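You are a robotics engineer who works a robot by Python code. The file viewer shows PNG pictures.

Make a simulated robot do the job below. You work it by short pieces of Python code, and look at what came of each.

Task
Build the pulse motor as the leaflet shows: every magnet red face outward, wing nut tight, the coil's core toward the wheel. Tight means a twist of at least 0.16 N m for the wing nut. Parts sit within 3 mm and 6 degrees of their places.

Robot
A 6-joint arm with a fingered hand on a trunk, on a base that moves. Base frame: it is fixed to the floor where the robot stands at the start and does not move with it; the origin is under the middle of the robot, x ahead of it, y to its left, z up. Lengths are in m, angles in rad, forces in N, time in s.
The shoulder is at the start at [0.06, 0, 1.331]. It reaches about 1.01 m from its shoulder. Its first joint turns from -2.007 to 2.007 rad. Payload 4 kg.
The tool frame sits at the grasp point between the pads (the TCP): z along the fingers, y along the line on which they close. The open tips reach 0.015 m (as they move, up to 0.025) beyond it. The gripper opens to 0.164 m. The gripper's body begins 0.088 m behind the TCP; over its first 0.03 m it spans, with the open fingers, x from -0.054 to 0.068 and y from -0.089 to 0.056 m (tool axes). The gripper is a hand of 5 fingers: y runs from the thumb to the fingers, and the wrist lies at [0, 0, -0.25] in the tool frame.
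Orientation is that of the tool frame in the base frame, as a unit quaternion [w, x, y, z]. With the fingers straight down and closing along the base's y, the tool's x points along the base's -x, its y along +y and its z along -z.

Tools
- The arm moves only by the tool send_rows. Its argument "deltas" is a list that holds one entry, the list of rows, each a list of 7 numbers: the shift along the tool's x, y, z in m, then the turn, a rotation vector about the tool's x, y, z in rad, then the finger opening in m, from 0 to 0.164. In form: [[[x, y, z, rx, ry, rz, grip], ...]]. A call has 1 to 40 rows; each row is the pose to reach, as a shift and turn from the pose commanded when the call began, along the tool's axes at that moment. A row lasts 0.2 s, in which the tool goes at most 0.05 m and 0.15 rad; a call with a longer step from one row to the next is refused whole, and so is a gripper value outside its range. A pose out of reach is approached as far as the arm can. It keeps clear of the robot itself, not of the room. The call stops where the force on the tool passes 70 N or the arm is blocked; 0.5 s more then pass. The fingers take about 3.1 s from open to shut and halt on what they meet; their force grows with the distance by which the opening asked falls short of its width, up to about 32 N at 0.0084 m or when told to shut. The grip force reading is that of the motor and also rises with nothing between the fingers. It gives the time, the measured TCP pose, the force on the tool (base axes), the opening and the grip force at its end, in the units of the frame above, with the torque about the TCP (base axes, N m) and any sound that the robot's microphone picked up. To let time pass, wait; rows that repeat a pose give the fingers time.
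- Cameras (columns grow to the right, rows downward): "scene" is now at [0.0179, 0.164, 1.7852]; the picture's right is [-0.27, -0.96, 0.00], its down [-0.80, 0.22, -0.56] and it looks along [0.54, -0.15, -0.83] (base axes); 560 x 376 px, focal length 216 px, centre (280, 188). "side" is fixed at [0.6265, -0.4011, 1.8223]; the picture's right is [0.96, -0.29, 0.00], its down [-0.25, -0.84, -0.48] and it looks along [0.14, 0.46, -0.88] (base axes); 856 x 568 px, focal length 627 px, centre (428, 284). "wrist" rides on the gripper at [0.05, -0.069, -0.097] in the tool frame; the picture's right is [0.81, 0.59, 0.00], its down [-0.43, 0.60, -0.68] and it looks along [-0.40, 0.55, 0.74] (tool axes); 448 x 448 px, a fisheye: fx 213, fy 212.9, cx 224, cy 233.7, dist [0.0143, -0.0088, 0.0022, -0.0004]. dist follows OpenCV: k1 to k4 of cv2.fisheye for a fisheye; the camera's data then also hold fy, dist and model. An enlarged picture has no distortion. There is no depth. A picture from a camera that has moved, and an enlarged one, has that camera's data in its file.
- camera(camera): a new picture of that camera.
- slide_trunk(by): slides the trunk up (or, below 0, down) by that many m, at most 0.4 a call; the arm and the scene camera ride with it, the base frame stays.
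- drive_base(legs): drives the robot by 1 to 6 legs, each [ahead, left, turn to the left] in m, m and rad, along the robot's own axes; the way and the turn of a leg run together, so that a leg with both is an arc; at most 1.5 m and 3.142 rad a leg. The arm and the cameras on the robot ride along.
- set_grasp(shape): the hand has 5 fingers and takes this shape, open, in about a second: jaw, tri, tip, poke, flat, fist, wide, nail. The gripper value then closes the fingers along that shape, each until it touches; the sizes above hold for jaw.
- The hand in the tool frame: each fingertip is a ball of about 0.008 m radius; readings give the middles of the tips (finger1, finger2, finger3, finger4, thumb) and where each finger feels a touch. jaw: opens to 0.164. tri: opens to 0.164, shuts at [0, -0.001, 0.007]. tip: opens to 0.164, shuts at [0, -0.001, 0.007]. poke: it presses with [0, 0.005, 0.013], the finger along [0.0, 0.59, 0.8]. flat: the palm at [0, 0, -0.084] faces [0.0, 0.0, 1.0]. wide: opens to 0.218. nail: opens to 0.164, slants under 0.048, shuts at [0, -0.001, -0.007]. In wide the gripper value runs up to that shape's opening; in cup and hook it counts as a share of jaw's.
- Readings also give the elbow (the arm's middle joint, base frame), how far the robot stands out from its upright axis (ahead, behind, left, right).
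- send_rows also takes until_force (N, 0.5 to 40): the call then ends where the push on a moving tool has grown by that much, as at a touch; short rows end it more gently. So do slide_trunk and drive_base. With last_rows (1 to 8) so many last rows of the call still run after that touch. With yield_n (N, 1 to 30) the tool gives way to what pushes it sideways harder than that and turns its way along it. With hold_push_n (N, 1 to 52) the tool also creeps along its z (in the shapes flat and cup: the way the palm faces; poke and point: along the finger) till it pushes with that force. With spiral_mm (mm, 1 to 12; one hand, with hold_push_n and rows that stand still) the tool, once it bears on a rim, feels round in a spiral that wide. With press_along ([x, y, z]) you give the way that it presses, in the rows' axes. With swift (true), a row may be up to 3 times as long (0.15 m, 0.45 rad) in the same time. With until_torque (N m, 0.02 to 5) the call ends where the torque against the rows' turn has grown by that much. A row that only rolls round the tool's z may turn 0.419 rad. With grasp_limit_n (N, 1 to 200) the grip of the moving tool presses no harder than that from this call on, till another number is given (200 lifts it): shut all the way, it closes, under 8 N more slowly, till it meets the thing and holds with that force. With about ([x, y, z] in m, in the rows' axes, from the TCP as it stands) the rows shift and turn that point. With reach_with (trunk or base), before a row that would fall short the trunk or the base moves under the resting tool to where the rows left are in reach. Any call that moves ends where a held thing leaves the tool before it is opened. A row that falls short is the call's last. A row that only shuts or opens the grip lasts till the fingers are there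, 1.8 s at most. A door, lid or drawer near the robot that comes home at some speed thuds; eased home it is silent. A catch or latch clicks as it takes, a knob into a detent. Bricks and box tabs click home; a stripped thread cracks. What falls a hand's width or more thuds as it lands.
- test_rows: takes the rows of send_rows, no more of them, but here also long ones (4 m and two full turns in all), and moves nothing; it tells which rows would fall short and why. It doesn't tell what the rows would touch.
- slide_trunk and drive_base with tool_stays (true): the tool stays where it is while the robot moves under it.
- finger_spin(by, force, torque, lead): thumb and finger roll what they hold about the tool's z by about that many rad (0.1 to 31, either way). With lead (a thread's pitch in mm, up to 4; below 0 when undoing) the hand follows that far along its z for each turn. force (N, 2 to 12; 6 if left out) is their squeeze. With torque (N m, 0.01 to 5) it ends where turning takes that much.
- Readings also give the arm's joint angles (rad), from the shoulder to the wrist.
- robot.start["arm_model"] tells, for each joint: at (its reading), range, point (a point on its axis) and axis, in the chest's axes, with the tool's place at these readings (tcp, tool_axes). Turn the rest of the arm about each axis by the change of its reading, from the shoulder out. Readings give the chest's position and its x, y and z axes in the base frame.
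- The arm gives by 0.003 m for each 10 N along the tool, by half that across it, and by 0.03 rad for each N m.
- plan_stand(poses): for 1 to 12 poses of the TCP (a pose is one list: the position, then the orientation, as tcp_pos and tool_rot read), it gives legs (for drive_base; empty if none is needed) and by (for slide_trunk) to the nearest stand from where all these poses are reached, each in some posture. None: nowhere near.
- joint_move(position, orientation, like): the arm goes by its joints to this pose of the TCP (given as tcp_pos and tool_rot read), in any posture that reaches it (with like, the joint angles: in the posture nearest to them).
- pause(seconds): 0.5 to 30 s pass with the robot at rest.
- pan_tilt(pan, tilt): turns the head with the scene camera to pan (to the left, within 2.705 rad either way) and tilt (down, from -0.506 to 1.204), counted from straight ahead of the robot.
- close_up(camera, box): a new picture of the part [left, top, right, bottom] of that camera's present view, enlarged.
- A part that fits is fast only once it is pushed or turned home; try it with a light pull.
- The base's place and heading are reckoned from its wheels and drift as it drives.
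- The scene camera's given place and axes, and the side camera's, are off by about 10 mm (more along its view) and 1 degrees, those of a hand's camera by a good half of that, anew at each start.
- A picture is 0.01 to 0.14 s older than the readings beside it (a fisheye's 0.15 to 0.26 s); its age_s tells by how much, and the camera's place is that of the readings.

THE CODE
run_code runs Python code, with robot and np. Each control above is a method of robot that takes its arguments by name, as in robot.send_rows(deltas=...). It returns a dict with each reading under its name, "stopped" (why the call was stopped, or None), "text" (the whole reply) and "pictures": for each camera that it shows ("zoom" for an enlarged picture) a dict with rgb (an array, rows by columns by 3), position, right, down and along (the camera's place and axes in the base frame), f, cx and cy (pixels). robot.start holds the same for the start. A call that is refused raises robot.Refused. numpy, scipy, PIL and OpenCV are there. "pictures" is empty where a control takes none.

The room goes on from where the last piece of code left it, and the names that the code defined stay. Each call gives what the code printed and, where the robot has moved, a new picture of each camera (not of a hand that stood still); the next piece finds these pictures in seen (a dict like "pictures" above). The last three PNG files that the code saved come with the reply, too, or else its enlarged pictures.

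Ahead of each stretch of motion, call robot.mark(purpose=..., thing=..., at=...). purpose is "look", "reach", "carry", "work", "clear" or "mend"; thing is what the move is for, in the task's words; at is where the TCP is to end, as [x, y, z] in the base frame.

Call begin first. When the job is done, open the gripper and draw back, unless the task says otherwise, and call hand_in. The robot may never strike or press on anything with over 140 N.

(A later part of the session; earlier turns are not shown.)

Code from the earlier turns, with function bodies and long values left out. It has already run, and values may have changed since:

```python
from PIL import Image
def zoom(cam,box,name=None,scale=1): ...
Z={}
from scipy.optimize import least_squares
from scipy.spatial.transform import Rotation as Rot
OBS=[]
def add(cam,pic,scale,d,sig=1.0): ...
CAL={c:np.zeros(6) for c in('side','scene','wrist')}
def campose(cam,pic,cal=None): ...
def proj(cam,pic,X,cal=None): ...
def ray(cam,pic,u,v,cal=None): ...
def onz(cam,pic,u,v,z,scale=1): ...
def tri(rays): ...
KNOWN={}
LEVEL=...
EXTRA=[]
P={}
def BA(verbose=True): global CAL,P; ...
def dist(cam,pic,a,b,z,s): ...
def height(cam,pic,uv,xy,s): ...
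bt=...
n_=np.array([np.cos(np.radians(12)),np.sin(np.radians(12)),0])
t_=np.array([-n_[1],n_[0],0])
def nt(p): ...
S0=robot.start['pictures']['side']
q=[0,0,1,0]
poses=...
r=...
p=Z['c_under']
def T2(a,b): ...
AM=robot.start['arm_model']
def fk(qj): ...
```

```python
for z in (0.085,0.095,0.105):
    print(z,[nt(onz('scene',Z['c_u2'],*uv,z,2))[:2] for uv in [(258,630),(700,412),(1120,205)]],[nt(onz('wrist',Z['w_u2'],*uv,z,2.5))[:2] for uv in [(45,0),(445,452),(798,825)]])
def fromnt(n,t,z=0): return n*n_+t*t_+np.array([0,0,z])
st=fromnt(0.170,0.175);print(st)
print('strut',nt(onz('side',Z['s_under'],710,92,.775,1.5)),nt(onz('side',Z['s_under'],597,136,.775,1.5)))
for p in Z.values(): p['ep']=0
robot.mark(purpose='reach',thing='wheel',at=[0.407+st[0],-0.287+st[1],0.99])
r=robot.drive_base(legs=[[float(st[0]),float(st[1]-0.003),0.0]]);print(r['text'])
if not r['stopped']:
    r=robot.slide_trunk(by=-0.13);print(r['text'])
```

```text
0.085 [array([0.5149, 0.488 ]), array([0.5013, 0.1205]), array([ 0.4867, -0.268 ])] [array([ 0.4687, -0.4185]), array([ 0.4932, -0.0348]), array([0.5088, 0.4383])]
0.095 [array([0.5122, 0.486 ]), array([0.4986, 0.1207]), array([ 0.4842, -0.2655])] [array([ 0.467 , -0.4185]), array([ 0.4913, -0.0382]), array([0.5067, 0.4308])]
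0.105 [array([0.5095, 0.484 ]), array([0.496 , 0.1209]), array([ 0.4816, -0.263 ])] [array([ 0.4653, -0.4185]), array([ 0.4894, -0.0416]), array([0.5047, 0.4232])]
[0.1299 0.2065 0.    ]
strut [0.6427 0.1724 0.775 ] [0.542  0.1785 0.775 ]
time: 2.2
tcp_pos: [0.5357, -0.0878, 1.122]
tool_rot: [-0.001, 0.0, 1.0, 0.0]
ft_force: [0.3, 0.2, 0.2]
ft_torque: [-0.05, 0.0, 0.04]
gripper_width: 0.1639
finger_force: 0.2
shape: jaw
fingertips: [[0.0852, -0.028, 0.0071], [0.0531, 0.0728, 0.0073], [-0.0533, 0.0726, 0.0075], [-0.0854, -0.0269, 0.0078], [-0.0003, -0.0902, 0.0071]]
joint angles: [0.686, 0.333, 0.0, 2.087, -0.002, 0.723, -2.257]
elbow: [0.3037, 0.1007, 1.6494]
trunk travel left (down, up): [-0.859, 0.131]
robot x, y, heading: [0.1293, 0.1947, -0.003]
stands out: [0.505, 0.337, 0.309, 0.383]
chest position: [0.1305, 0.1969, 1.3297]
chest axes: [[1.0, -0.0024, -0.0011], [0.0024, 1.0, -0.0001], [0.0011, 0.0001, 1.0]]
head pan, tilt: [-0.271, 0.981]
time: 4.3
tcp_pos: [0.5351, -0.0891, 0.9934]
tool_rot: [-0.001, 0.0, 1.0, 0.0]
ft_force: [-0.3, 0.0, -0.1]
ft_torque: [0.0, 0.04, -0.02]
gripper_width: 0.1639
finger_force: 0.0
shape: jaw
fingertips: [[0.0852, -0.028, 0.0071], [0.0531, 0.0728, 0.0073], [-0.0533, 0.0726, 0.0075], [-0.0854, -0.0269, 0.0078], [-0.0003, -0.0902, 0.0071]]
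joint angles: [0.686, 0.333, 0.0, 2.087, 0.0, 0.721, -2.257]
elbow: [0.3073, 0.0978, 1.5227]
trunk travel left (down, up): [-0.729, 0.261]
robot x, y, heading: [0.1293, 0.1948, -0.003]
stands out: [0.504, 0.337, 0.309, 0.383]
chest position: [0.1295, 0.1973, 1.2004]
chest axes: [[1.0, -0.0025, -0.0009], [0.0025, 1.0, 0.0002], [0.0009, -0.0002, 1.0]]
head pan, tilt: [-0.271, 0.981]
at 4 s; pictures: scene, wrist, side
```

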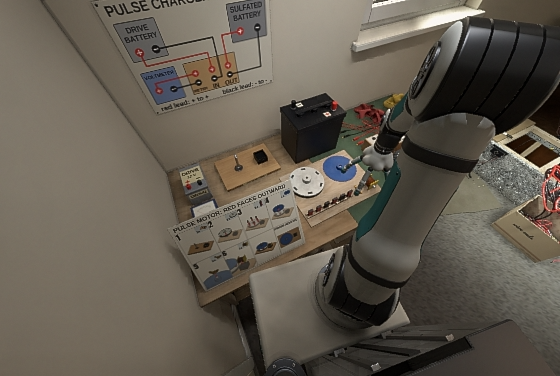

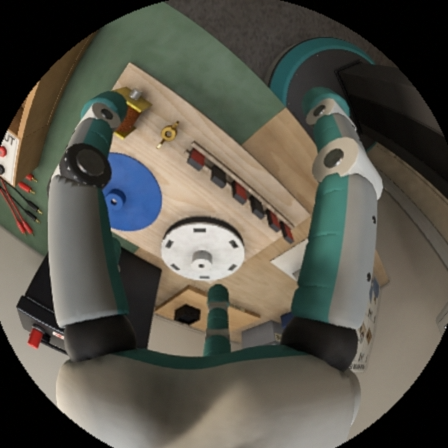

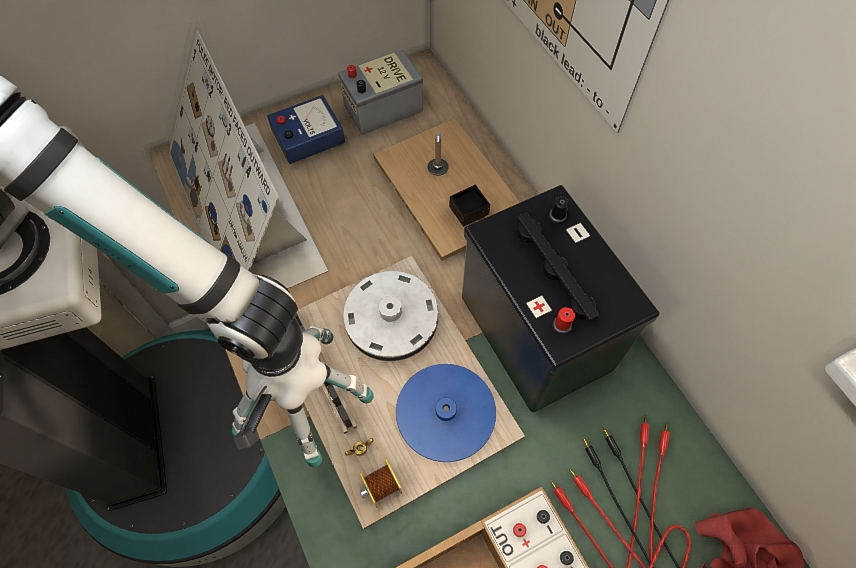

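```python
LAST=r
Z['w1_wheel']=zoom('wrist',[155,205,250,300],'a.png',2.5)
Z['w1_base']=zoom('wrist',[150,265,265,380],'b.png',2.5)
Z['w1_mag']=zoom('wrist',[150,110,310,260],'c.png',2.5)
```

```text
at 4 s; pictures: a.png, b.png, c.png
```

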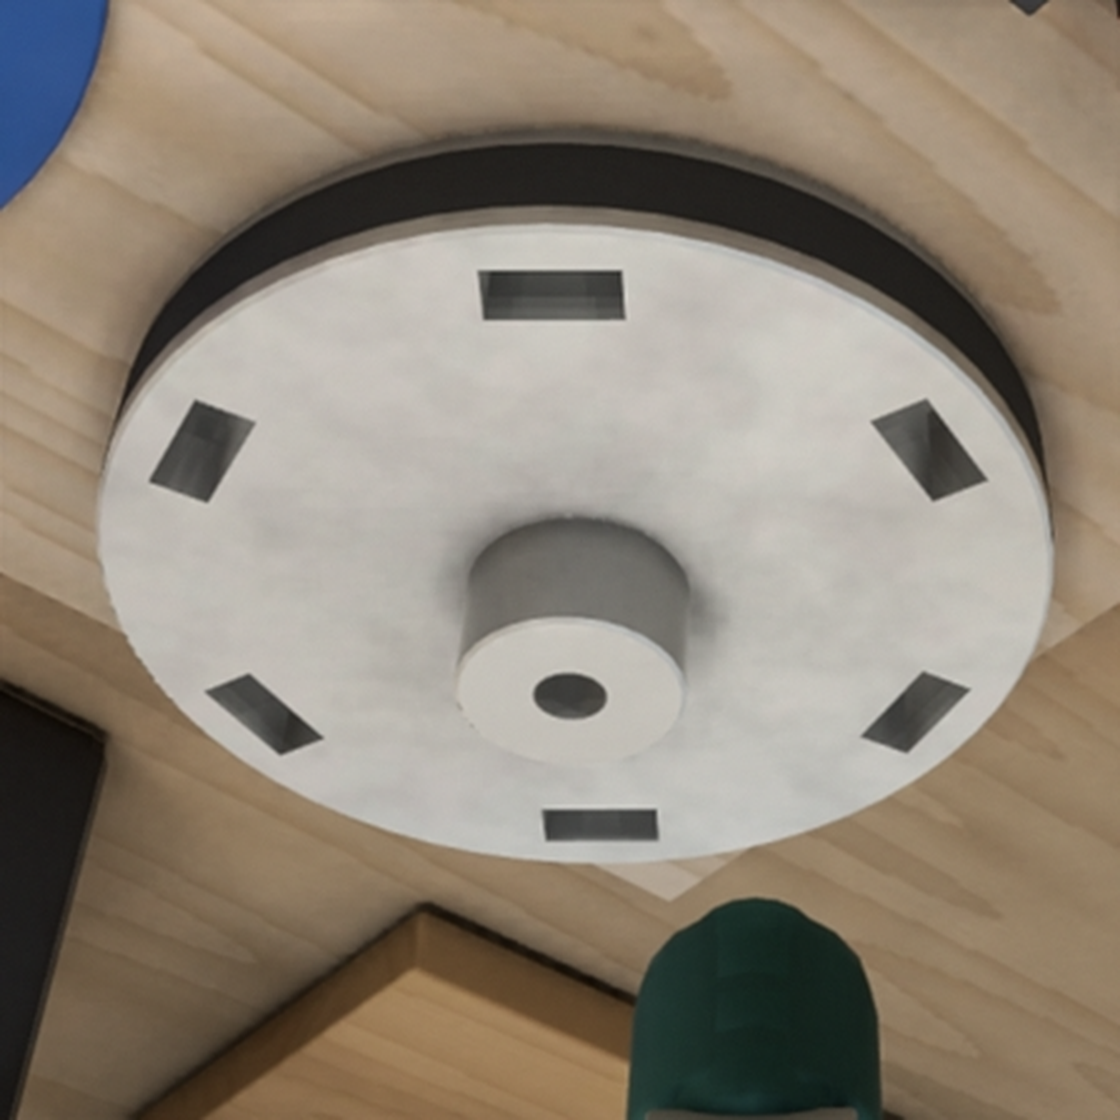

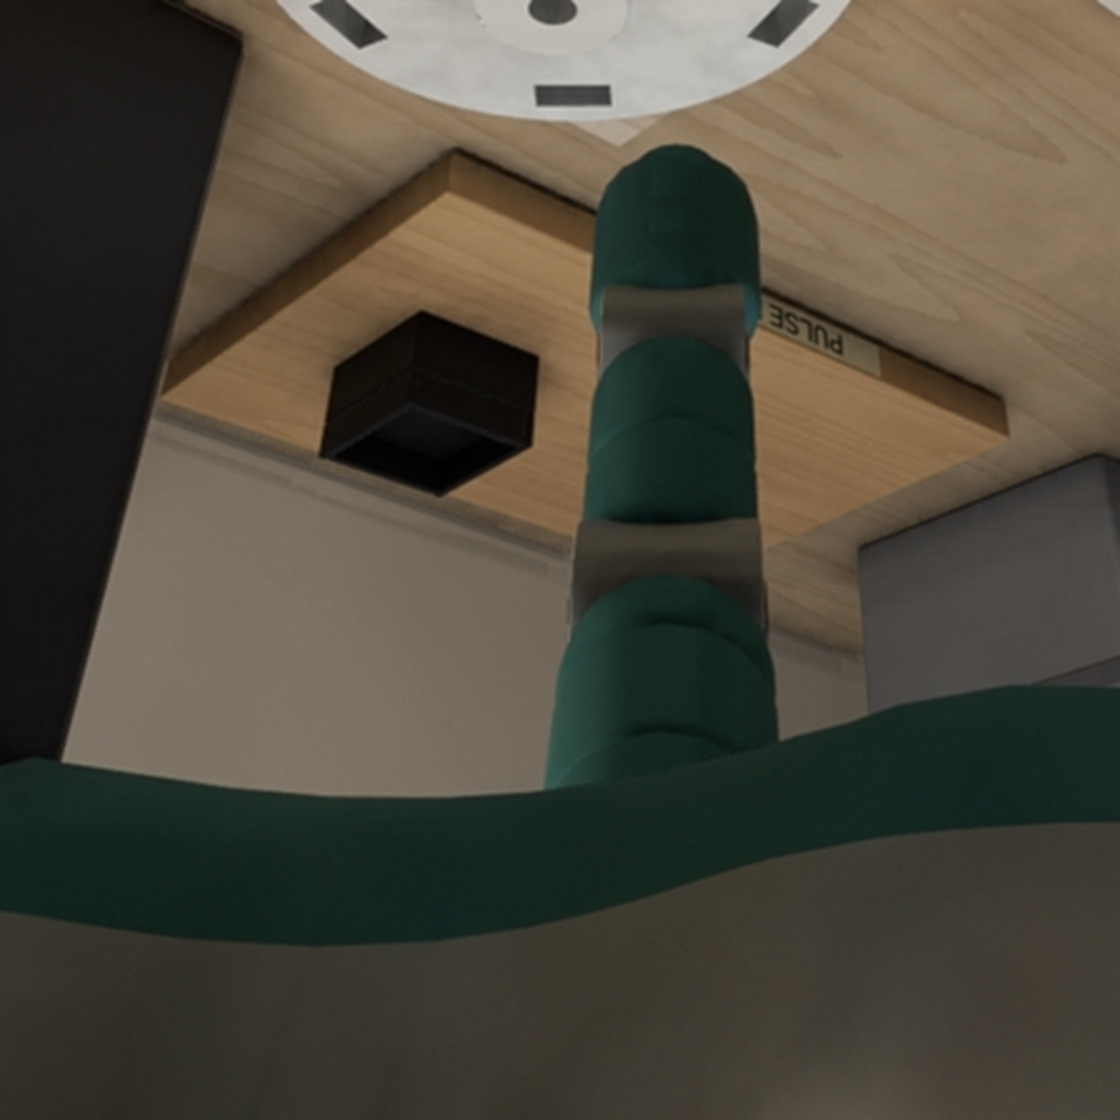

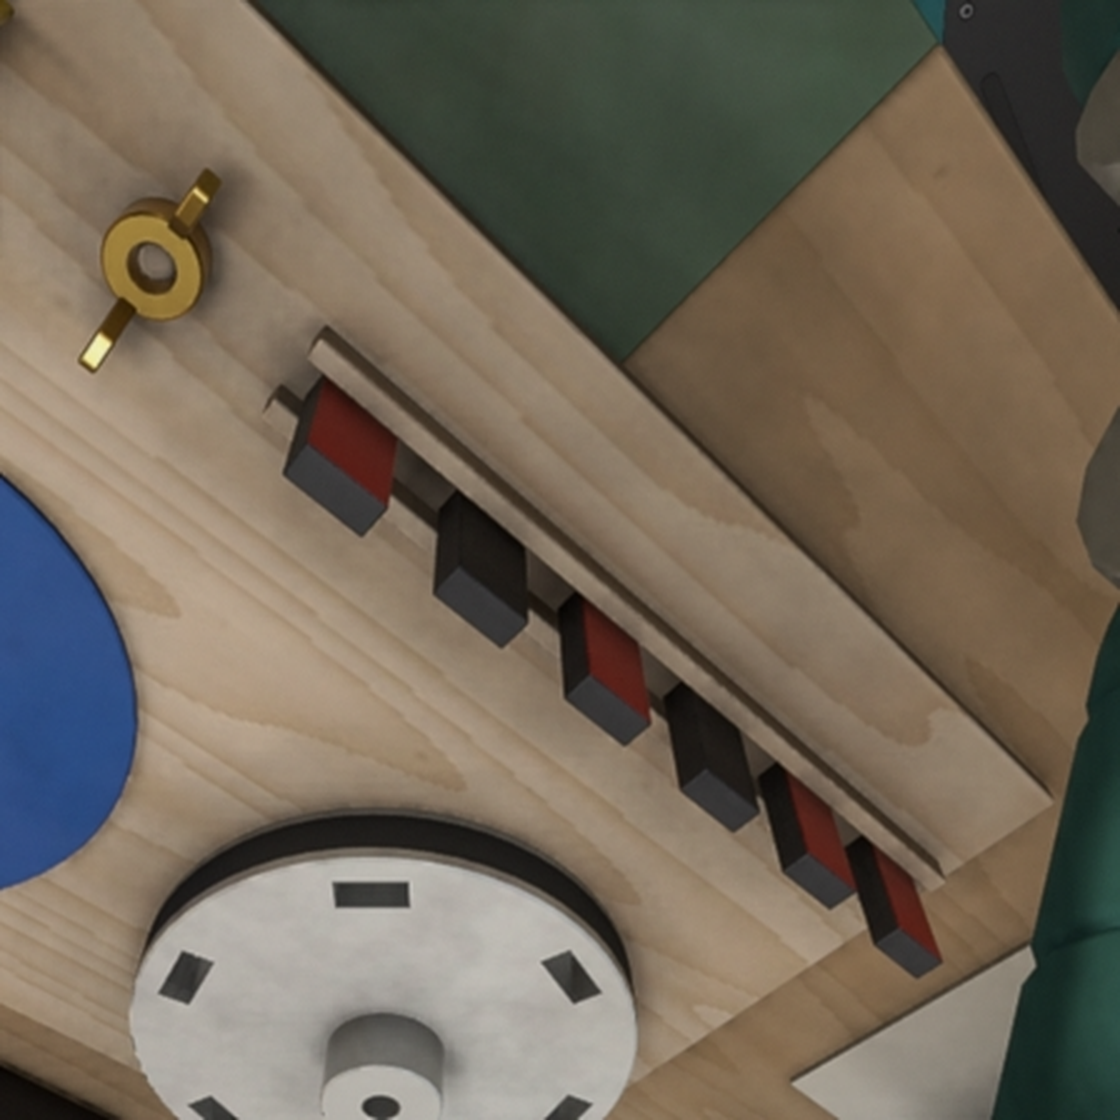

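```python
Z['c1_base']=zoom('scene',[208,138,288,194],'a.png',2)
Z['c1_tray']=zoom('scene',[283,148,393,226],'b.png',2)
Z['s1_hand']=zoom('side',[215,315,395,475],'c.png',1.5)
```

```text
at 4 s; pictures: a.png, b.png, c.png
```

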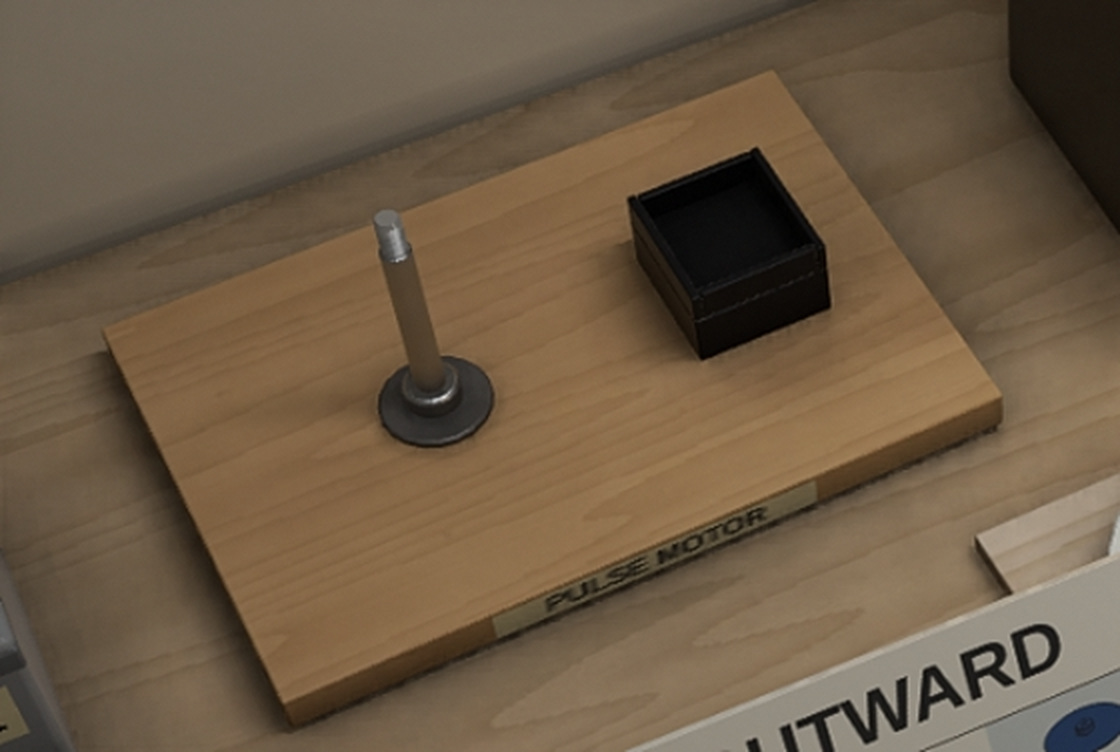

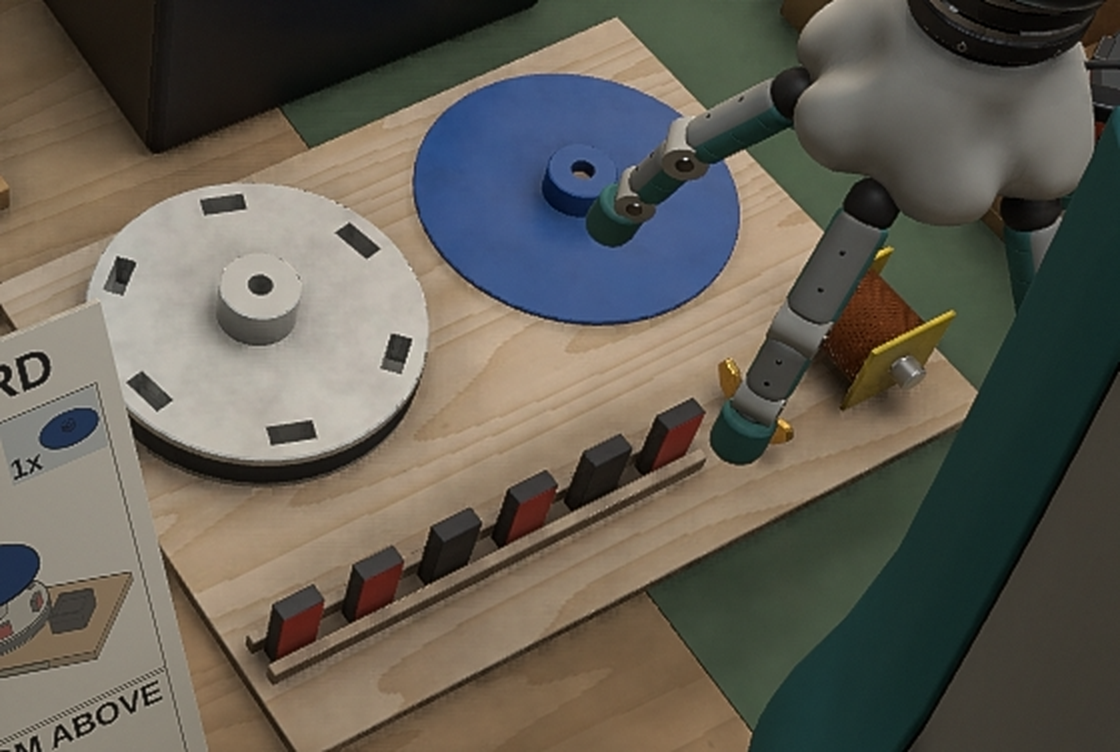

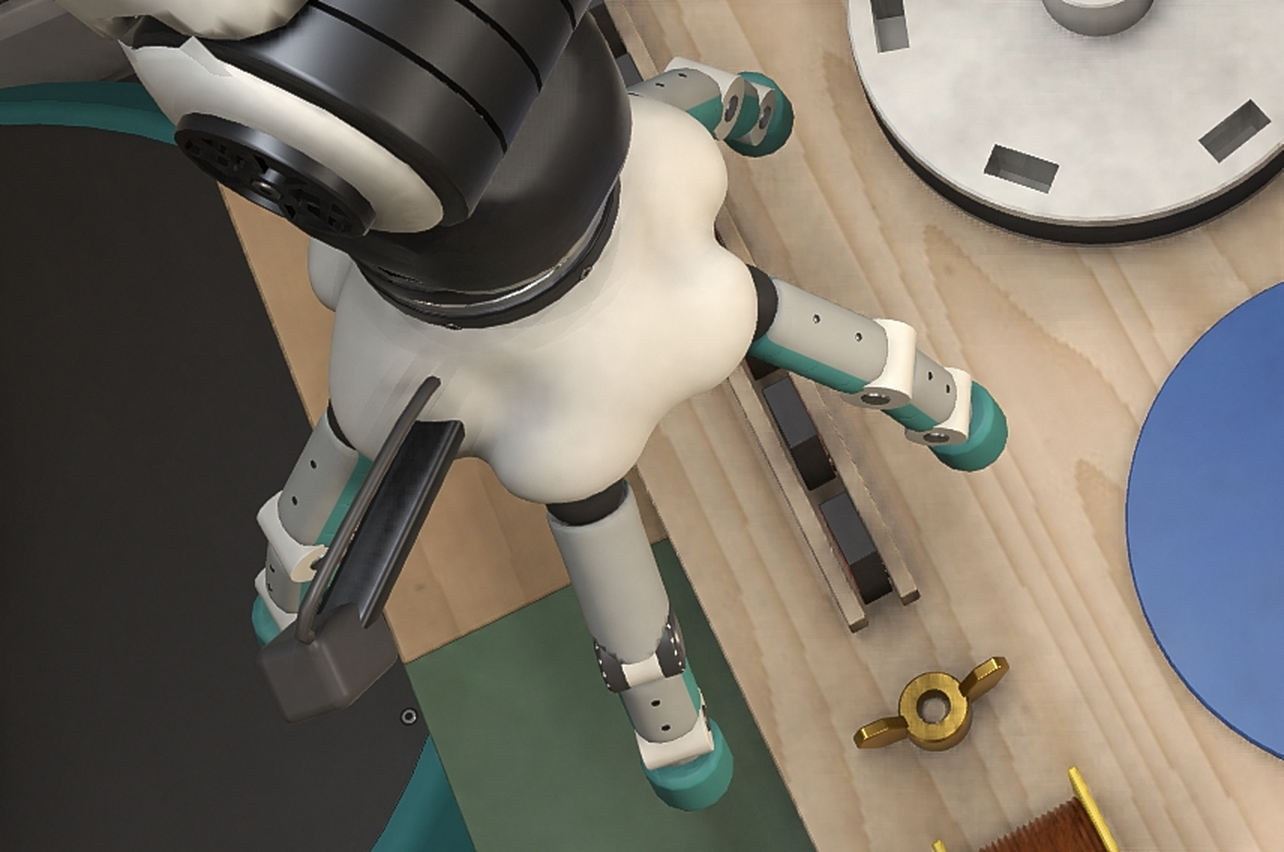

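```python
add('wrist',Z['w1_wheel'],2.5,dict(pF=(552,295.3),pA=(930,451.7),pB=(916,712.8),pC=(600.8,825.1),pD=(264.5,714.8),pE=(202,451.8),wh=(570,696),t_pp=(669,901)),0.6)
add('wrist',Z['w1_base'],2.5,dict(b_mm=(450,190),b_mp=(1009,436),h_mm=(410,404),h_mp=(531,447),h_pm=(319,458),h_pp=(439,496)),0.9)
add('wrist',Z['w1_mag'],2.5,dict(nut=(151,268),m6=(334.7,490.2),m5=(480.2,607.4),m4=(607.7,709.4),m3=(719.2,800.6),m2=(819,880),m1=(907.6,952.3)),0.6)
add('scene',Z['c1_base'],2,dict(b_pp=(103,329),b_mp=(285,702),b_mm=(1001,394),b_pm=(771,70),sp=(386.5,219),h_pp=(629,197),h_pm=(757,148),h_mm=(826,247),h_mp=(695,298),t_pp=(975,536)),0.8)
add('scene',Z['c_base'],2,dict(b_pm=(808,85)))
add('scene',Z['c1_tray'],2,dict(wh=(259.5,284.5),pA=(291.5,433),pB=(150,391),pC=(119.5,275),pD=(223,204),pE=(357,240),pF=(396.5,353),bh=(583,169),t_pm=(615,18),m1=(297,603),m2=(377,564),m3=(455,525),m4=(531,488),m5=(606,451),m6=(680,414),c_fp=(874,351),c_fm=(954,313)),0.7)
LEVEL[3].append('b_pm')
def Rq(q): return Rot.from_quat([q[1],q[2],q[3],q[0]]).as_matrix()
def tips(r): return np.array(r['tcp_pos'])+np.array(r['fingertips'])@Rq(r['tool_rot']).T
tp=tips(LAST)
print(proj('side',Z['s1_hand'],tp)*1.5);print(proj('scene',Z['c1_tray'],tp)*2)
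CAL['ep']=np.zeros(6)
def campose(cam,pic,cal=None):
    cal=cal or CAL;e=cal[cam]
    R=np.array([pic['right'],pic['down'],pic['along']]).T
    U,_,Vt=np.linalg.svd(R);R=U@Vt
    c,R=pic['position']+R@e[:3], R@Rot.from_rotvec(e[3:]).as_matrix()
    if cam!='side' and pic.get('ep',1)==0:
        E=Rot.from_rotvec(cal['ep'][3:]).as_matrix();c=E@c+cal['ep'][:3];R=E@R
    return c,R
def BA(show=()):
    global CAL,P,SD
    names=sorted({o[2] for o in OBS})
    X0=[]
    for n in names:
        if n in P: X0.append(P[n])
        elif n in KNOWN: X0.append(KNOWN[n][0])
        else: X0.append(tri([ray(o[0],o[1],o[3],o[4]) for o in OBS if o[2]==n]))
    idx={n:i for i,n in enumerate(names)}
    cams=['side','scene','wrist','ep'];N=24
    sg={'side':[.008,.008,.012,.012,.012,.012],'scene':[.007,.007,.012,.012,.012,.012],'wrist':[.004,.004,.006,.008,.008,.008],'ep':[.005,.005,.0005,.0005,.0005,.008]}
    groups={}
    for o in OBS: groups.setdefault((o[0],id(o[1])),[]).append(o)
    G=[(g[0][0],g[0][1],np.array([idx[o[2]] for o in g]),np.array([[o[3],o[4]] for o in g]),np.array([o[5] for o in g]),g) for g in groups.values()]
    def res(x):
        cal={c:x[6*i:6*i+6] for i,c in enumerate(cams)};X=x[N:].reshape(-1,3)
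        r=[((proj(c,p,X[ii],cal)-uv)/s[:,None]).ravel() for c,p,ii,uv,s,_ in G]
        r+=[cal[c]/sg[c] for c in cams]
        for L in LEVEL:
            z=X[[idx[n] for n in L if n in idx],2];r.append((z-z.mean())/0.0003)
        for n,(p,s) in KNOWN.items():
            if n in idx: r.append((X[idx[n]]-p)/s)
        for f in EXTRA: r.append(np.atleast_1d(f(lambda n:X[idx[n]])))
        return np.concatenate(r)
    s=least_squares(res,np.r_[np.concatenate([CAL[c] for c in cams]),np.ravel(X0)],x_scale=0.001,loss='soft_l1',f_scale=2,max_nfev=30)
    CAL={c:s.x[6*i:6*i+6] for i,c in enumerate(cams)}
    X=s.x[N:].reshape(-1,3);P={n:X[idx[n]] for n in names}
    C=np.linalg.inv(s.jac.T@s.jac);sdall=np.sqrt(np.diag(C));sd=sdall[N:].reshape(-1,3)
    print('cost',s.cost,'n',len(s.fun))
    for i,c in enumerate(cams): print(c,np.round(CAL[c],4),np.round(sdall[6*i:6*i+6]*1000,1))
    for c,p,ii,uv,sg_,g in G:
        e=proj(c,p,X[ii])-uv
        bad=[(o[2],np.round(ee,1).tolist()) for o,ee in zip(g,e) if np.linalg.norm(ee)>2.5*o[5]]
        if bad: print('  bad',c,[k for k in Z if Z[k] is p],bad)
    for n in show: print(n,np.round(P[n],4),np.round(sd[idx[n]]*1000,1))
BA(['wh','pA','sp','bh','m1','m6','nut','h_mm','t_mm'])
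print(proj('side',Z['s1_hand'],tp)*1.5);print(proj('scene',Z['c1_tray'],tp)*2)
```

```text
[[290.5235 636.6499]
 [351.5986 243.9191]
 [741.0125 137.3886]
 [945.1383 442.3563]
 [674.0317 774.9042]]
[[1032.1294  433.2161]
 [ 745.8673  429.4783]
 [ 621.8447  217.8223]
 [ 806.5237  107.1533]
 [1053.9566  224.1067]]
cost 29.830655677664545 n 314
side [ 0.0047  0.0006  0.0045 -0.0135 -0.0048  0.0105] [4.6 4.3 6.3 2.9 4.1 5.3]
scene [ 0.003   0.0038  0.0163  0.0094 -0.0057  0.0135] [4.8 4.3 6.1 2.6 3.7 4.9]
wrist [ 0.0012  0.0021 -0.0035 -0.0004  0.0132  0.004 ] [3.4 3.5 5.  2.2 4.5 4.4]
ep [-0.0015  0.0016  0.0002 -0.     -0.0001 -0.0017] [1.4 1.5 0.5 0.5 0.5 0.9]
wh [0.6995 0.079  0.8398] [4.2 4.3 4.8]
pA [0.6296 0.0867 0.8163] [4.1 4.2 4.9]
sp [0.8794 0.3725 0.901 ] [5.3 5.5 4.8]
bh [ 0.7405 -0.1147  0.8126] [4.2 4.3 5. ]
m1 [0.5355 0.1211 0.8339] [4.1 4.1 4.9]
m6 [ 0.5778 -0.0825  0.8339] [3.9 3.9 4.9]
nut [ 0.5881 -0.1339  0.803 ] [4. 4. 5.]
h_mm [0.8822 0.2196 0.8366] [4.9 5.1 4.9]
t_mm [ 0.5626 -0.2518  0.7895] [4. 4. 5.]
[[306.5586 629.8405]
 [367.1358 235.028 ]
 [758.0906 127.2264]
 [964.0031 433.6939]
 [692.0322 768.565 ]]
[[1028.7781  440.6864]
 [ 739.9742  436.3686]
 [ 614.8395  222.1674]
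 [ 801.0406  110.935 ]
 [1050.4342  229.5086]]
at 4 s; pictures: none, as the robot has not moved
```

```python
for i,nm in [(1,'f2'),(2,'f3'),(3,'f4'),(4,'th')]: KNOWN['k1'+nm]=(tp[i],0.002)
add('side',Z['s1_hand'],1.5,dict(k1f4=(968,428),k1th=(688,770)),2)
add('scene',Z['c1_tray'],2,dict(k1f3=(612,222),k1f2=(740,438)),1.5)
BA(['wh','pA','sp'])
def Ry(yaw):
    a=np.radians(yaw);return np.array([[np.cos(a),np.sin(a),0],[np.sin(a),-np.cos(a),0],[0,0,-1]]).T
def yawof(r):
    R=Rq(r['tool_rot']);y=np.degrees(np.arctan2(R[1,0],R[0,0]));j=r['joint angles']
    g=90-np.degrees(j[0]+j[6]);return y+360*round((g-y)/360)
GRIP=0.164
def show(r):
    print('t',r['time'],'stop',r['stopped'],'tcp',r['tcp_pos'],'yaw %.2f'%yawof(r),'tilt',np.round(Rq(r['tool_rot'])[:2,2],4),'F',r['ft_force'],'T',r['ft_torque'],'w',r['gripper_width'],'gf',r['finger_force'])
    ex=[l for l in r['text'].split('\n') if l.split(':')[0] not in('time','tcp_pos','tool_rot','ft_force','ft_torque','gripper_width','finger_force','shape','elbow','trunk travel left (down, up)','robot x, y, heading','stands out','chest axes','head pan, tilt','chest position')]
    print('   '+' | '.join(ex))
def plan(wps,v=0.04,w=8.0,rad=0.05,ramp=3,vend=None):
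    """wps: (pos,yaw,grip) ; returns list of 5-vectors"""
    K=[np.r_[LAST['tcp_pos'],yawof(LAST),GRIP]]+[np.r_[p,y,g] for p,y,g in wps]
    D=[K[0]]
    for i in range(1,len(K)-1):
        a,b,c=K[i-1],K[i],K[i+1]
        ri=rad[i-1] if np.ndim(rad) else rad
        la,lc=np.linalg.norm((a-b)[:3])+1e-9,np.linalg.norm((c-b)[:3])+1e-9
        p0=b+(a-b)*min(.5,ri/la);p2=b+(c-b)*min(.5,ri/lc)
        D+=list(np.linspace(D[-1],p0,40)[1:])
        D+=[(1-u)**2*p0+2*u*(1-u)*b+u*u*p2 for u in np.linspace(0,1,40)[1:]]
    D+=list(np.linspace(D[-1],K[-1],60)[1:]);D=np.array(D)
    d=np.diff(D,axis=0)
    s=np.r_[0,np.cumsum(np.maximum.reduce([np.linalg.norm(d[:,:3],axis=1)/v,abs(d[:,3])/w,abs(d[:,4])/0.0105])+1e-9)]
    S=s[-1];n=1
    while True:
        sp=np.array([min(1,(i+1)/(ramp+.0),(n-i)/(ramp+.0)) for i in range(n)])
        if sp.sum()>=S: break
        n+=1
    u=np.cumsum(sp)/sp.sum()*S
    return np.array([np.interp(u,s,D[:,k]) for k in range(5)]).T
def torows(pts,level=True):
    p0=np.array(LAST['tcp_pos']);R0=Rq(LAST['tool_rot']);y0=yawof(LAST)
    rows=[]
    for x in pts:
        rv=Rot.from_matrix(R0.T@Ry(x[3])).as_rotvec() if level else np.array([0,0,-np.radians(x[3]-y0)])
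        rows.append([float(a) for a in np.r_[R0.T@(x[:3]-p0),rv,np.clip(x[4],0,.164)]])
    return rows
def send(rows,**kw):
    global LAST,GRIP
    LAST=robot.send_rows(deltas=[rows],**kw);GRIP=rows[-1][6];show(LAST);return LAST
def go(wps,test=True,level=True,v=0.04,w=8.0,rad=0.05,ramp=3,**kw):
    pts=plan(wps,v,w,rad,ramp);assert len(pts)<=40,len(pts)
    rows=torows(pts,level)
    if test:
        t=robot.test_rows(deltas=[rows])['text']
        if 'short' in t and 'no row' not in t.lower(): print('TEST',t);raise RuntimeError('rows fall short')
    return send(rows,**kw)
tgt=P['wh']+[0,0,0.05]
pts=plan([(tgt+[-0.02,-0.02,0.05],180,0.09),(tgt,180,0.075)]);print(len(pts))
print(robot.test_rows(deltas=[torows(pts)]))
```

```text
cost 30.28703153805678 n 334
side [ 0.0046  0.0012  0.0053 -0.0137 -0.0047  0.0108] [3.4 3.1 5.1 2.8 3.9 4.9]
scene [ 0.0036  0.0035  0.0174  0.0093 -0.0054  0.0137] [3.4 2.8 5.2 2.6 3.5 4.5]
wrist [ 0.0009  0.0018 -0.0036 -0.0002  0.013   0.0043] [1.4 1.6 2.1 2.1 4.1 4.1]
ep [-0.0014  0.0019  0.0001 -0.     -0.     -0.0017] [1.3 1.4 0.5 0.5 0.5 0.9]
wh [0.6994 0.0782 0.8399] [1.8 1.8 2.3]
pA [0.6296 0.086  0.8164] [1.7 1.7 2.3]
sp [0.8791 0.3714 0.901 ] [3.2 3.3 2.5]
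11
{'stopped': None, 'text': 'every row is in reach\nfingertips at the last pose, as now bent (base frame): [[0.614, 0.051, 0.883], [0.646, 0.152, 0.883], [0.752, 0.151, 0.883], [0.784, 0.05, 0.883], [0.699, -0.011, 0.883]]', 'every row is in reach': '', 'fingertips at the last pose, as now bent (base frame)': [[0.614, 0.051, 0.883], [0.646, 0.152, 0.883], [0.752, 0.151, 0.883], [0.784, 0.05, 0.883], [0.699, -0.011, 0.883]], 'pictures': {}}
at 4 s; pictures: scene, wrist, side
```

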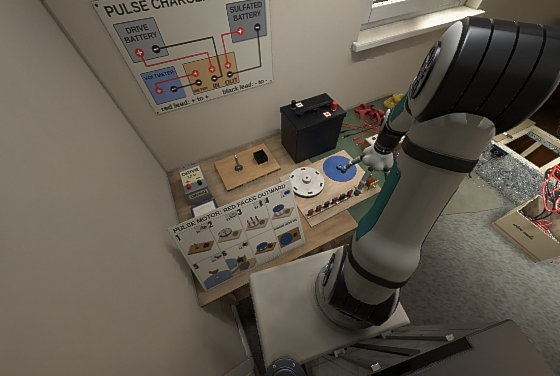

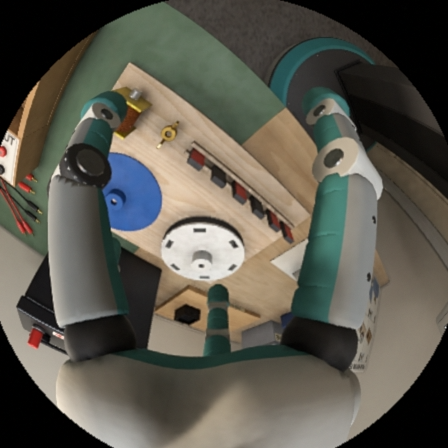

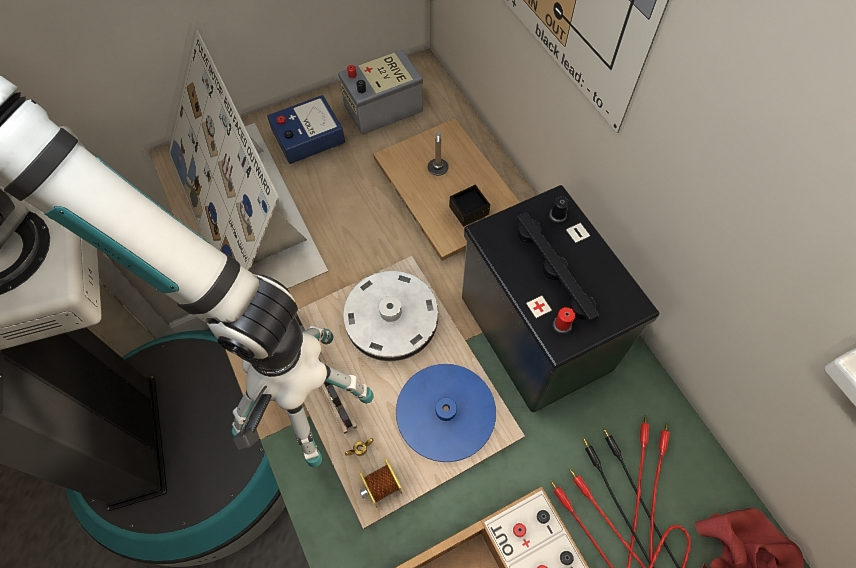

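```python
def go(wps,level=True,v=0.04,w=8.0,rad=0.05,ramp=3,**kw):
    pts=plan(wps,v,w,rad,ramp);assert len(pts)<=40,len(pts)
    rows=torows(pts,level)
    t=robot.test_rows(deltas=[rows])['text']
    if 'every row is in reach' not in t: print('TEST',t);raise RuntimeError('rows fall short')
    return send(rows,**kw)
def mark(p,th,at): robot.mark(purpose=p,thing=th,at=[float(a) for a in at])
tgt=P['wh']+[0,0,0.045]
mark('reach','wheel',tgt)
go([(tgt+[-0.015,-0.015,0.05],155,0.09),(tgt,150,0.07)])
```

```text
t 7.6 stop None tcp [0.6975, 0.0794, 0.8866] yaw 149.87 tilt [-0.0009  0.0044] F [-0.4, 0.1, 0.4] T [-0.03, 0.01, 0.0] w 0.0707 gf 0.0
   fingertips: [[0.0412, -0.0125, 0.0071], [0.0247, 0.0358, 0.0059], [-0.0242, 0.0357, 0.0062], [-0.0404, -0.0127, 0.0073], [-0.0001, -0.0425, 0.0053]] | joint angles: [0.229, 0.702, 0.0, 1.827, 0.007, 0.613, -1.281] | joints allow a turn about the tool's z of: [4.189, -1.745]
at 8 s; pictures: scene, wrist, side
```

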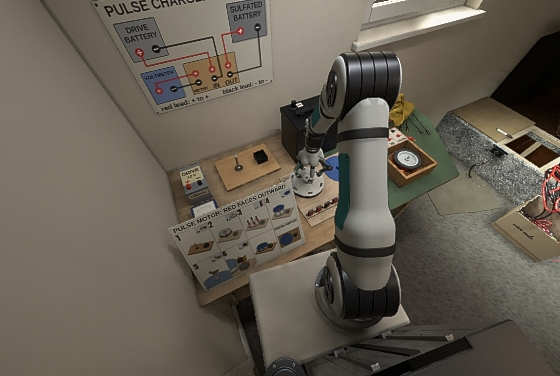

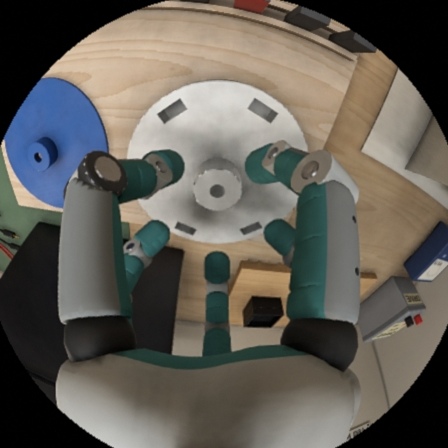

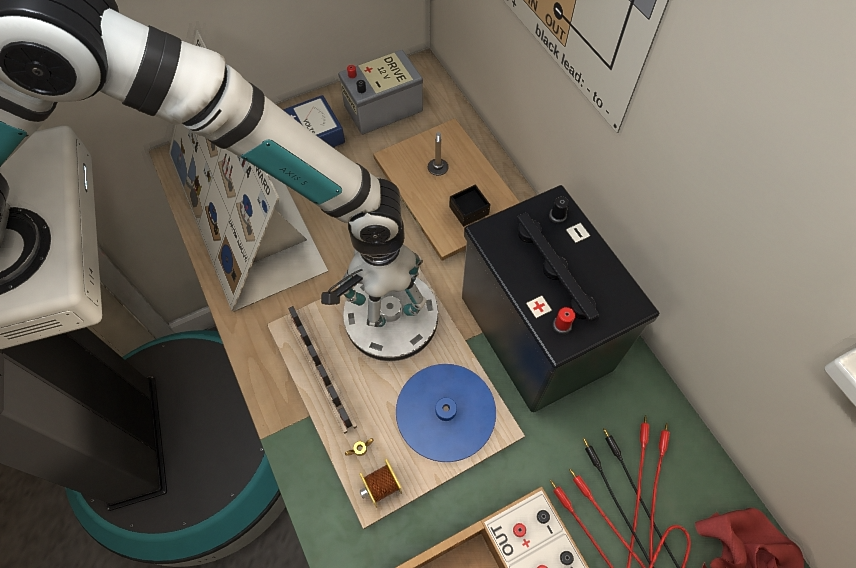

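```python
Z['w2_wheel']=zoom('wrist',[135,85,300,250],'a.png',2.5)
Z['w2_base']=zoom('wrist',[220,245,320,345],'b.png',2.5)
Z['w2_blue']=zoom('wrist',[10,120,80,190],'c.png',2)
R2=LAST
for n in ['wh','pA','pB','pF','pD','pE']: print(n,proj('wrist',Z['w2_wheel'],P[n])*2.5)
print({k:v for k,v in Z['w2_blue'].items() if k!='rgb'})
```

```text
wh [576.6544 788.1822]
pA [851.9772 267.166 ]
pB [1009.5074  710.3504]
pF [291.7887 263.3117]
pD [402.7838 993.3536]
pE [141.3039 709.747 ]
{'position': array([0.6201, 0.0446, 0.9815]), 'right': array([-0.4045,  0.9145,  0.0018]), 'down': array([0.6731, 0.2964, 0.6775]), 'along': array([ 0.6191,  0.2752, -0.7355]), 'f': 236.0, 'cx': 506.0, 'cy': 506.0, 'age_s': 0.18}
at 8 s; pictures: a.png, b.png, c.png
```

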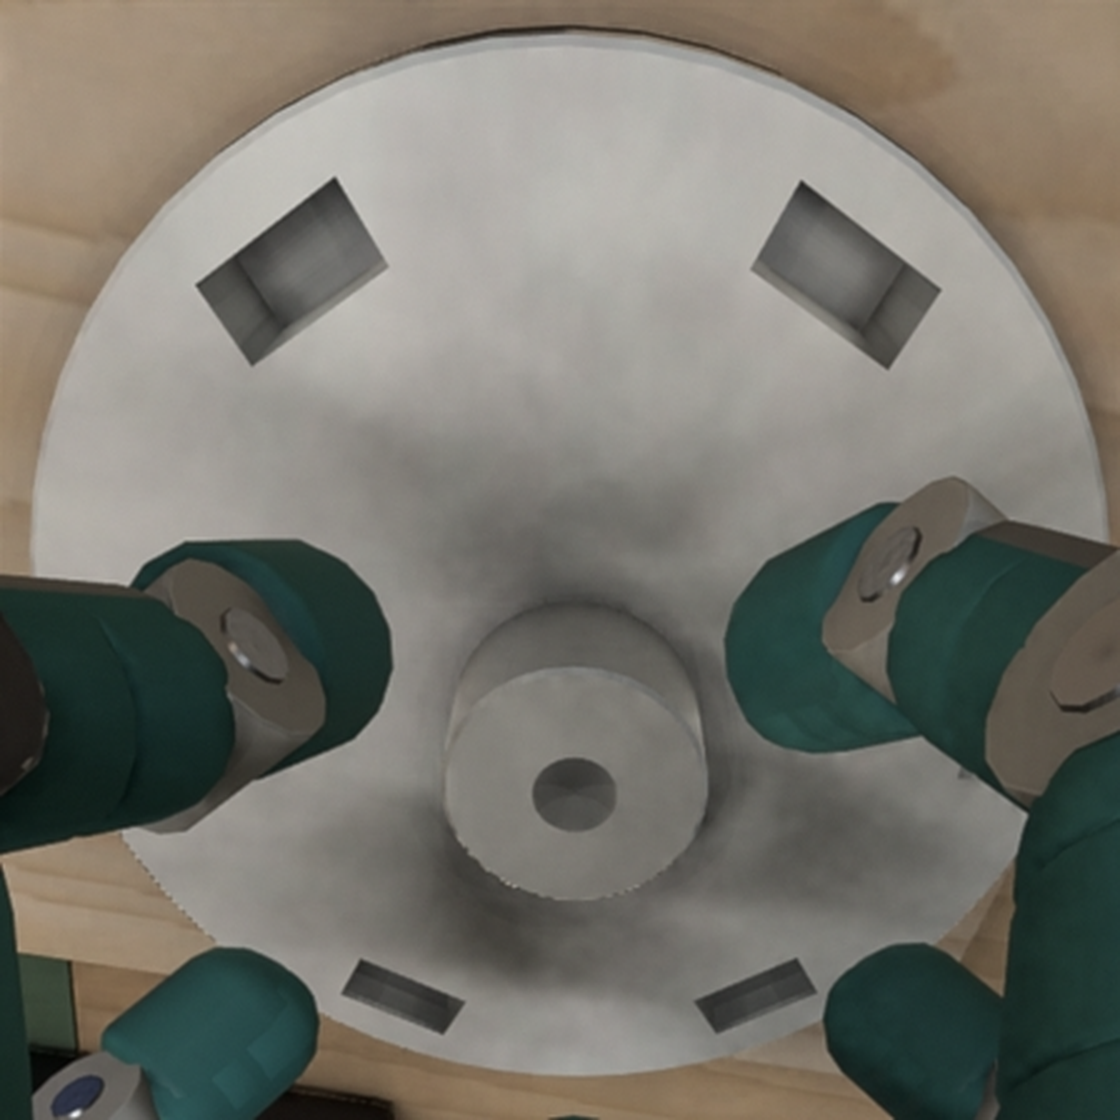

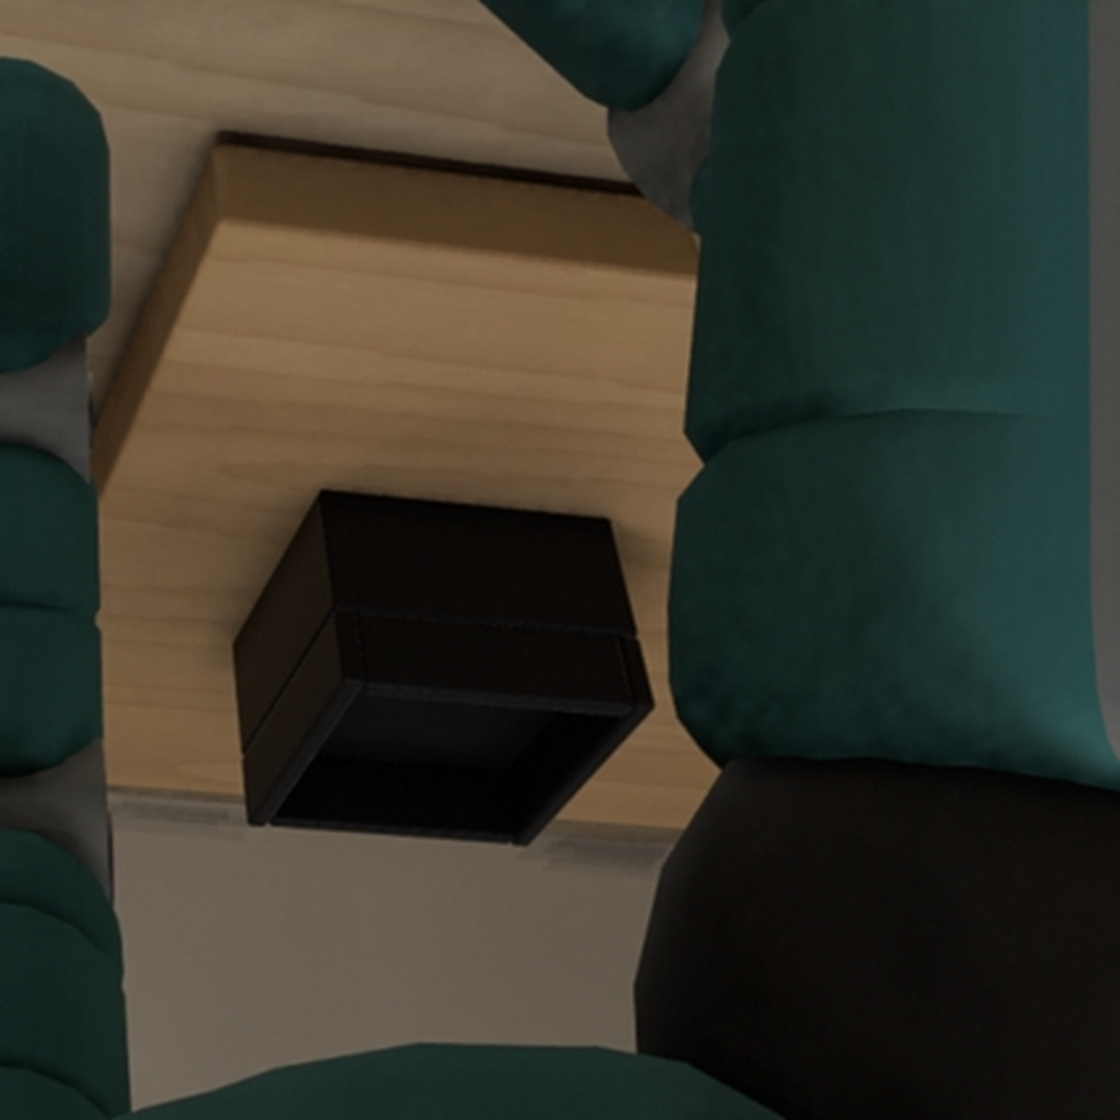

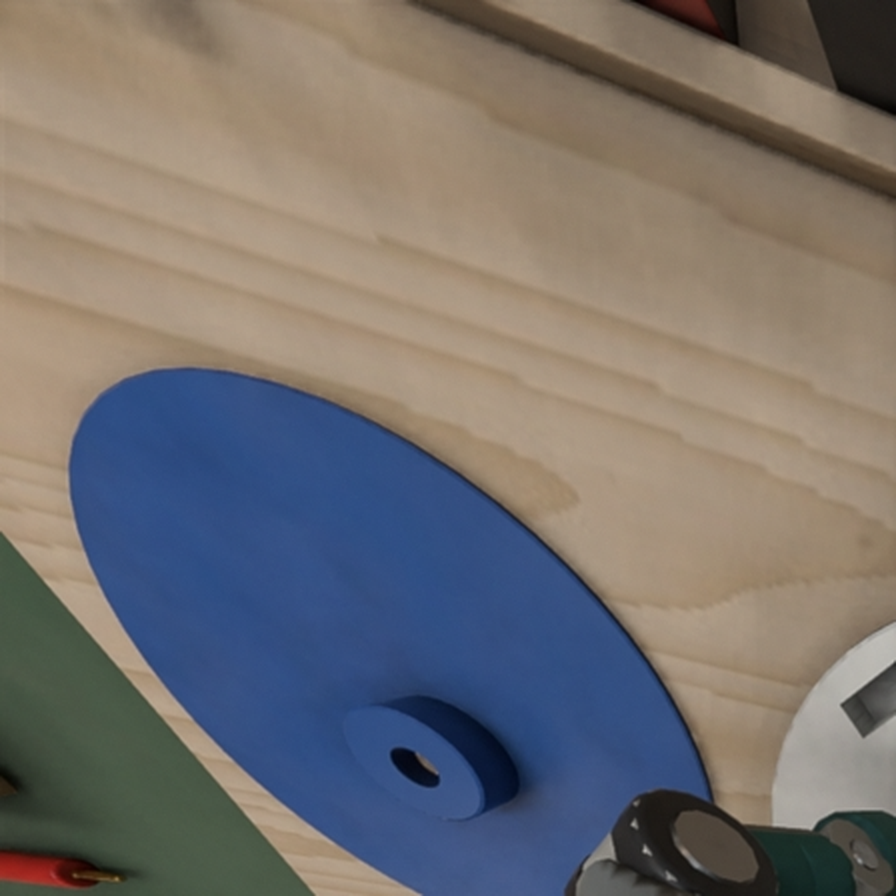

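```python
def dg(*c):
    h=[np.array([x,y,1.]) for x,y in c];p=np.cross(np.cross(h[0],h[2]),np.cross(h[1],h[3]));return p[:2]/p[2]
add('wrist',Z['w2_wheel'],2.5,dict(pF=dg((195,285),(335,176),(388,266),(252,366)),pA=dg((801,180),(942,290),(888,370),(751,269)),pD=dg((361,959),(466,1001),(445,1034),(341,993)),pC=dg((694,1000),(797,958),(817,992),(716,1034)),wh=(574.5,795)),0.6)
add('wrist',Z['w2_base'],2.5,dict(b_mm=(217,216),h_mm=(342,680),h_mp=(655,706),h_pm=(248,825),h_pp=(527,846)),1.0)
add('wrist',Z['w2_blue'],2,dict(bh=(415,767)),1.0)
BA(['wh','pA','sp','bh','m1','m6','nut','h_mm','t_mm','b_mm'])
print('pocket r',[round(np.linalg.norm((P['p'+k]-P['wh'])[:2]),4) for k in 'ABCDEF'],[round(np.degrees(np.arctan2(*(P['p'+k]-P['wh'])[[1,0]])),1) for k in 'ABCDEF'])
print('base dir',np.degrees(np.arctan2(*(P['b_mp']-P['b_mm'])[[1,0]])),np.linalg.norm(P['b_mp']-P['b_mm']),np.linalg.norm(P['b_mp']-P['b_pp']))
```

```text
cost 34.85075181332082 n 356
side [ 0.005   0.0002  0.0014 -0.0147 -0.0036  0.0127] [2.8 2.8 3.3 2.5 2.7 2.7]
scene [ 0.0014  0.0033  0.015   0.0096 -0.0038  0.0154] [2.6 2.5 3.8 2.  1.9 2.4]
wrist [ 0.0008  0.0016 -0.0045  0.0001  0.0114  0.0061] [1.2 1.5 2.  1.2 1.8 2.5]
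ep [-0.0021  0.0015  0.0004 -0.     -0.0002 -0.0017] [0.7 0.9 0.4 0.5 0.5 0.9]
wh [0.7005 0.078  0.8392] [1.1 1.1 2.2]
pA [0.6305 0.0859 0.8156] [1.2 1.2 2.2]
sp [0.8816 0.3718 0.9004] [1.8 1.8 2.4]
bh [ 0.7411 -0.1164  0.8118] [0.8 0.8 2.3]
m1 [0.5361 0.1207 0.8333] [1.4 1.5 2.1]
m6 [ 0.578  -0.0836  0.8333] [1.  1.  2.1]
nut [ 0.5881 -0.1353  0.8024] [0.9 1.  2.3]
h_mm [0.8842 0.2182 0.8359] [1.4 1.4 2.3]
t_mm [ 0.5623 -0.2534  0.7887] [1.2 1.  2.2]
b_mm [0.8248 0.1675 0.7993] [1.3 1.3 2.3]
pocket r [np.float64(0.0705), np.float64(0.0704), np.float64(0.0701), np.float64(0.0701), np.float64(0.0703), np.float64(0.0705)] [np.float64(173.5), np.float64(113.9), np.float64(53.8), np.float64(-6.6), np.float64(-66.7), np.float64(-126.5)]
base dir 102.24406215918235 0.28530471441739336 0.1962366824729217
at 8 s; pictures: none, as the robot has not moved
```

```python
tgt=np.r_[P['wh'][:2],0.835]
mark('reach','wheel',tgt)
pts=plan([(tgt,150,0.054)],v=0.02)
pts=np.vstack([pts,np.r_[tgt,150,0.028]])
send(torows(pts))
Z['w3']=zoom('wrist',[125,110,320,305],'a.png',2.5)
```

```text
t 10.3 stop None tcp [0.7016, 0.0765, 0.8326] yaw 149.87 tilt [-0.003  -0.0033] F [2.0, 1.0, -0.4] T [0.05, -0.03, 0.03] w 0.0358 gf 24.7
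   fingertips: [[0.0234, -0.0077, 0.0053], [0.0158, 0.0204, 0.0057], [-0.0162, 0.0198, 0.0065], [-0.0211, -0.0061, 0.0047], [0.001, -0.0223, 0.0045]] | touch: [[0.0191, -0.0058, 0.0058], [0.0131, 0.0177, 0.0067], [-0.0117, 0.0176, 0.0057], [-0.0172, -0.006, 0.0051], [0.0008, -0.0169, 0.0043]] | joint angles: [0.225, 0.827, 0.0, 1.778, -0.007, 0.538, -1.267] | joints allow a turn about the tool's z of: [4.189, -1.745]
at 10 s; pictures: scene, wrist, side, a.png
```

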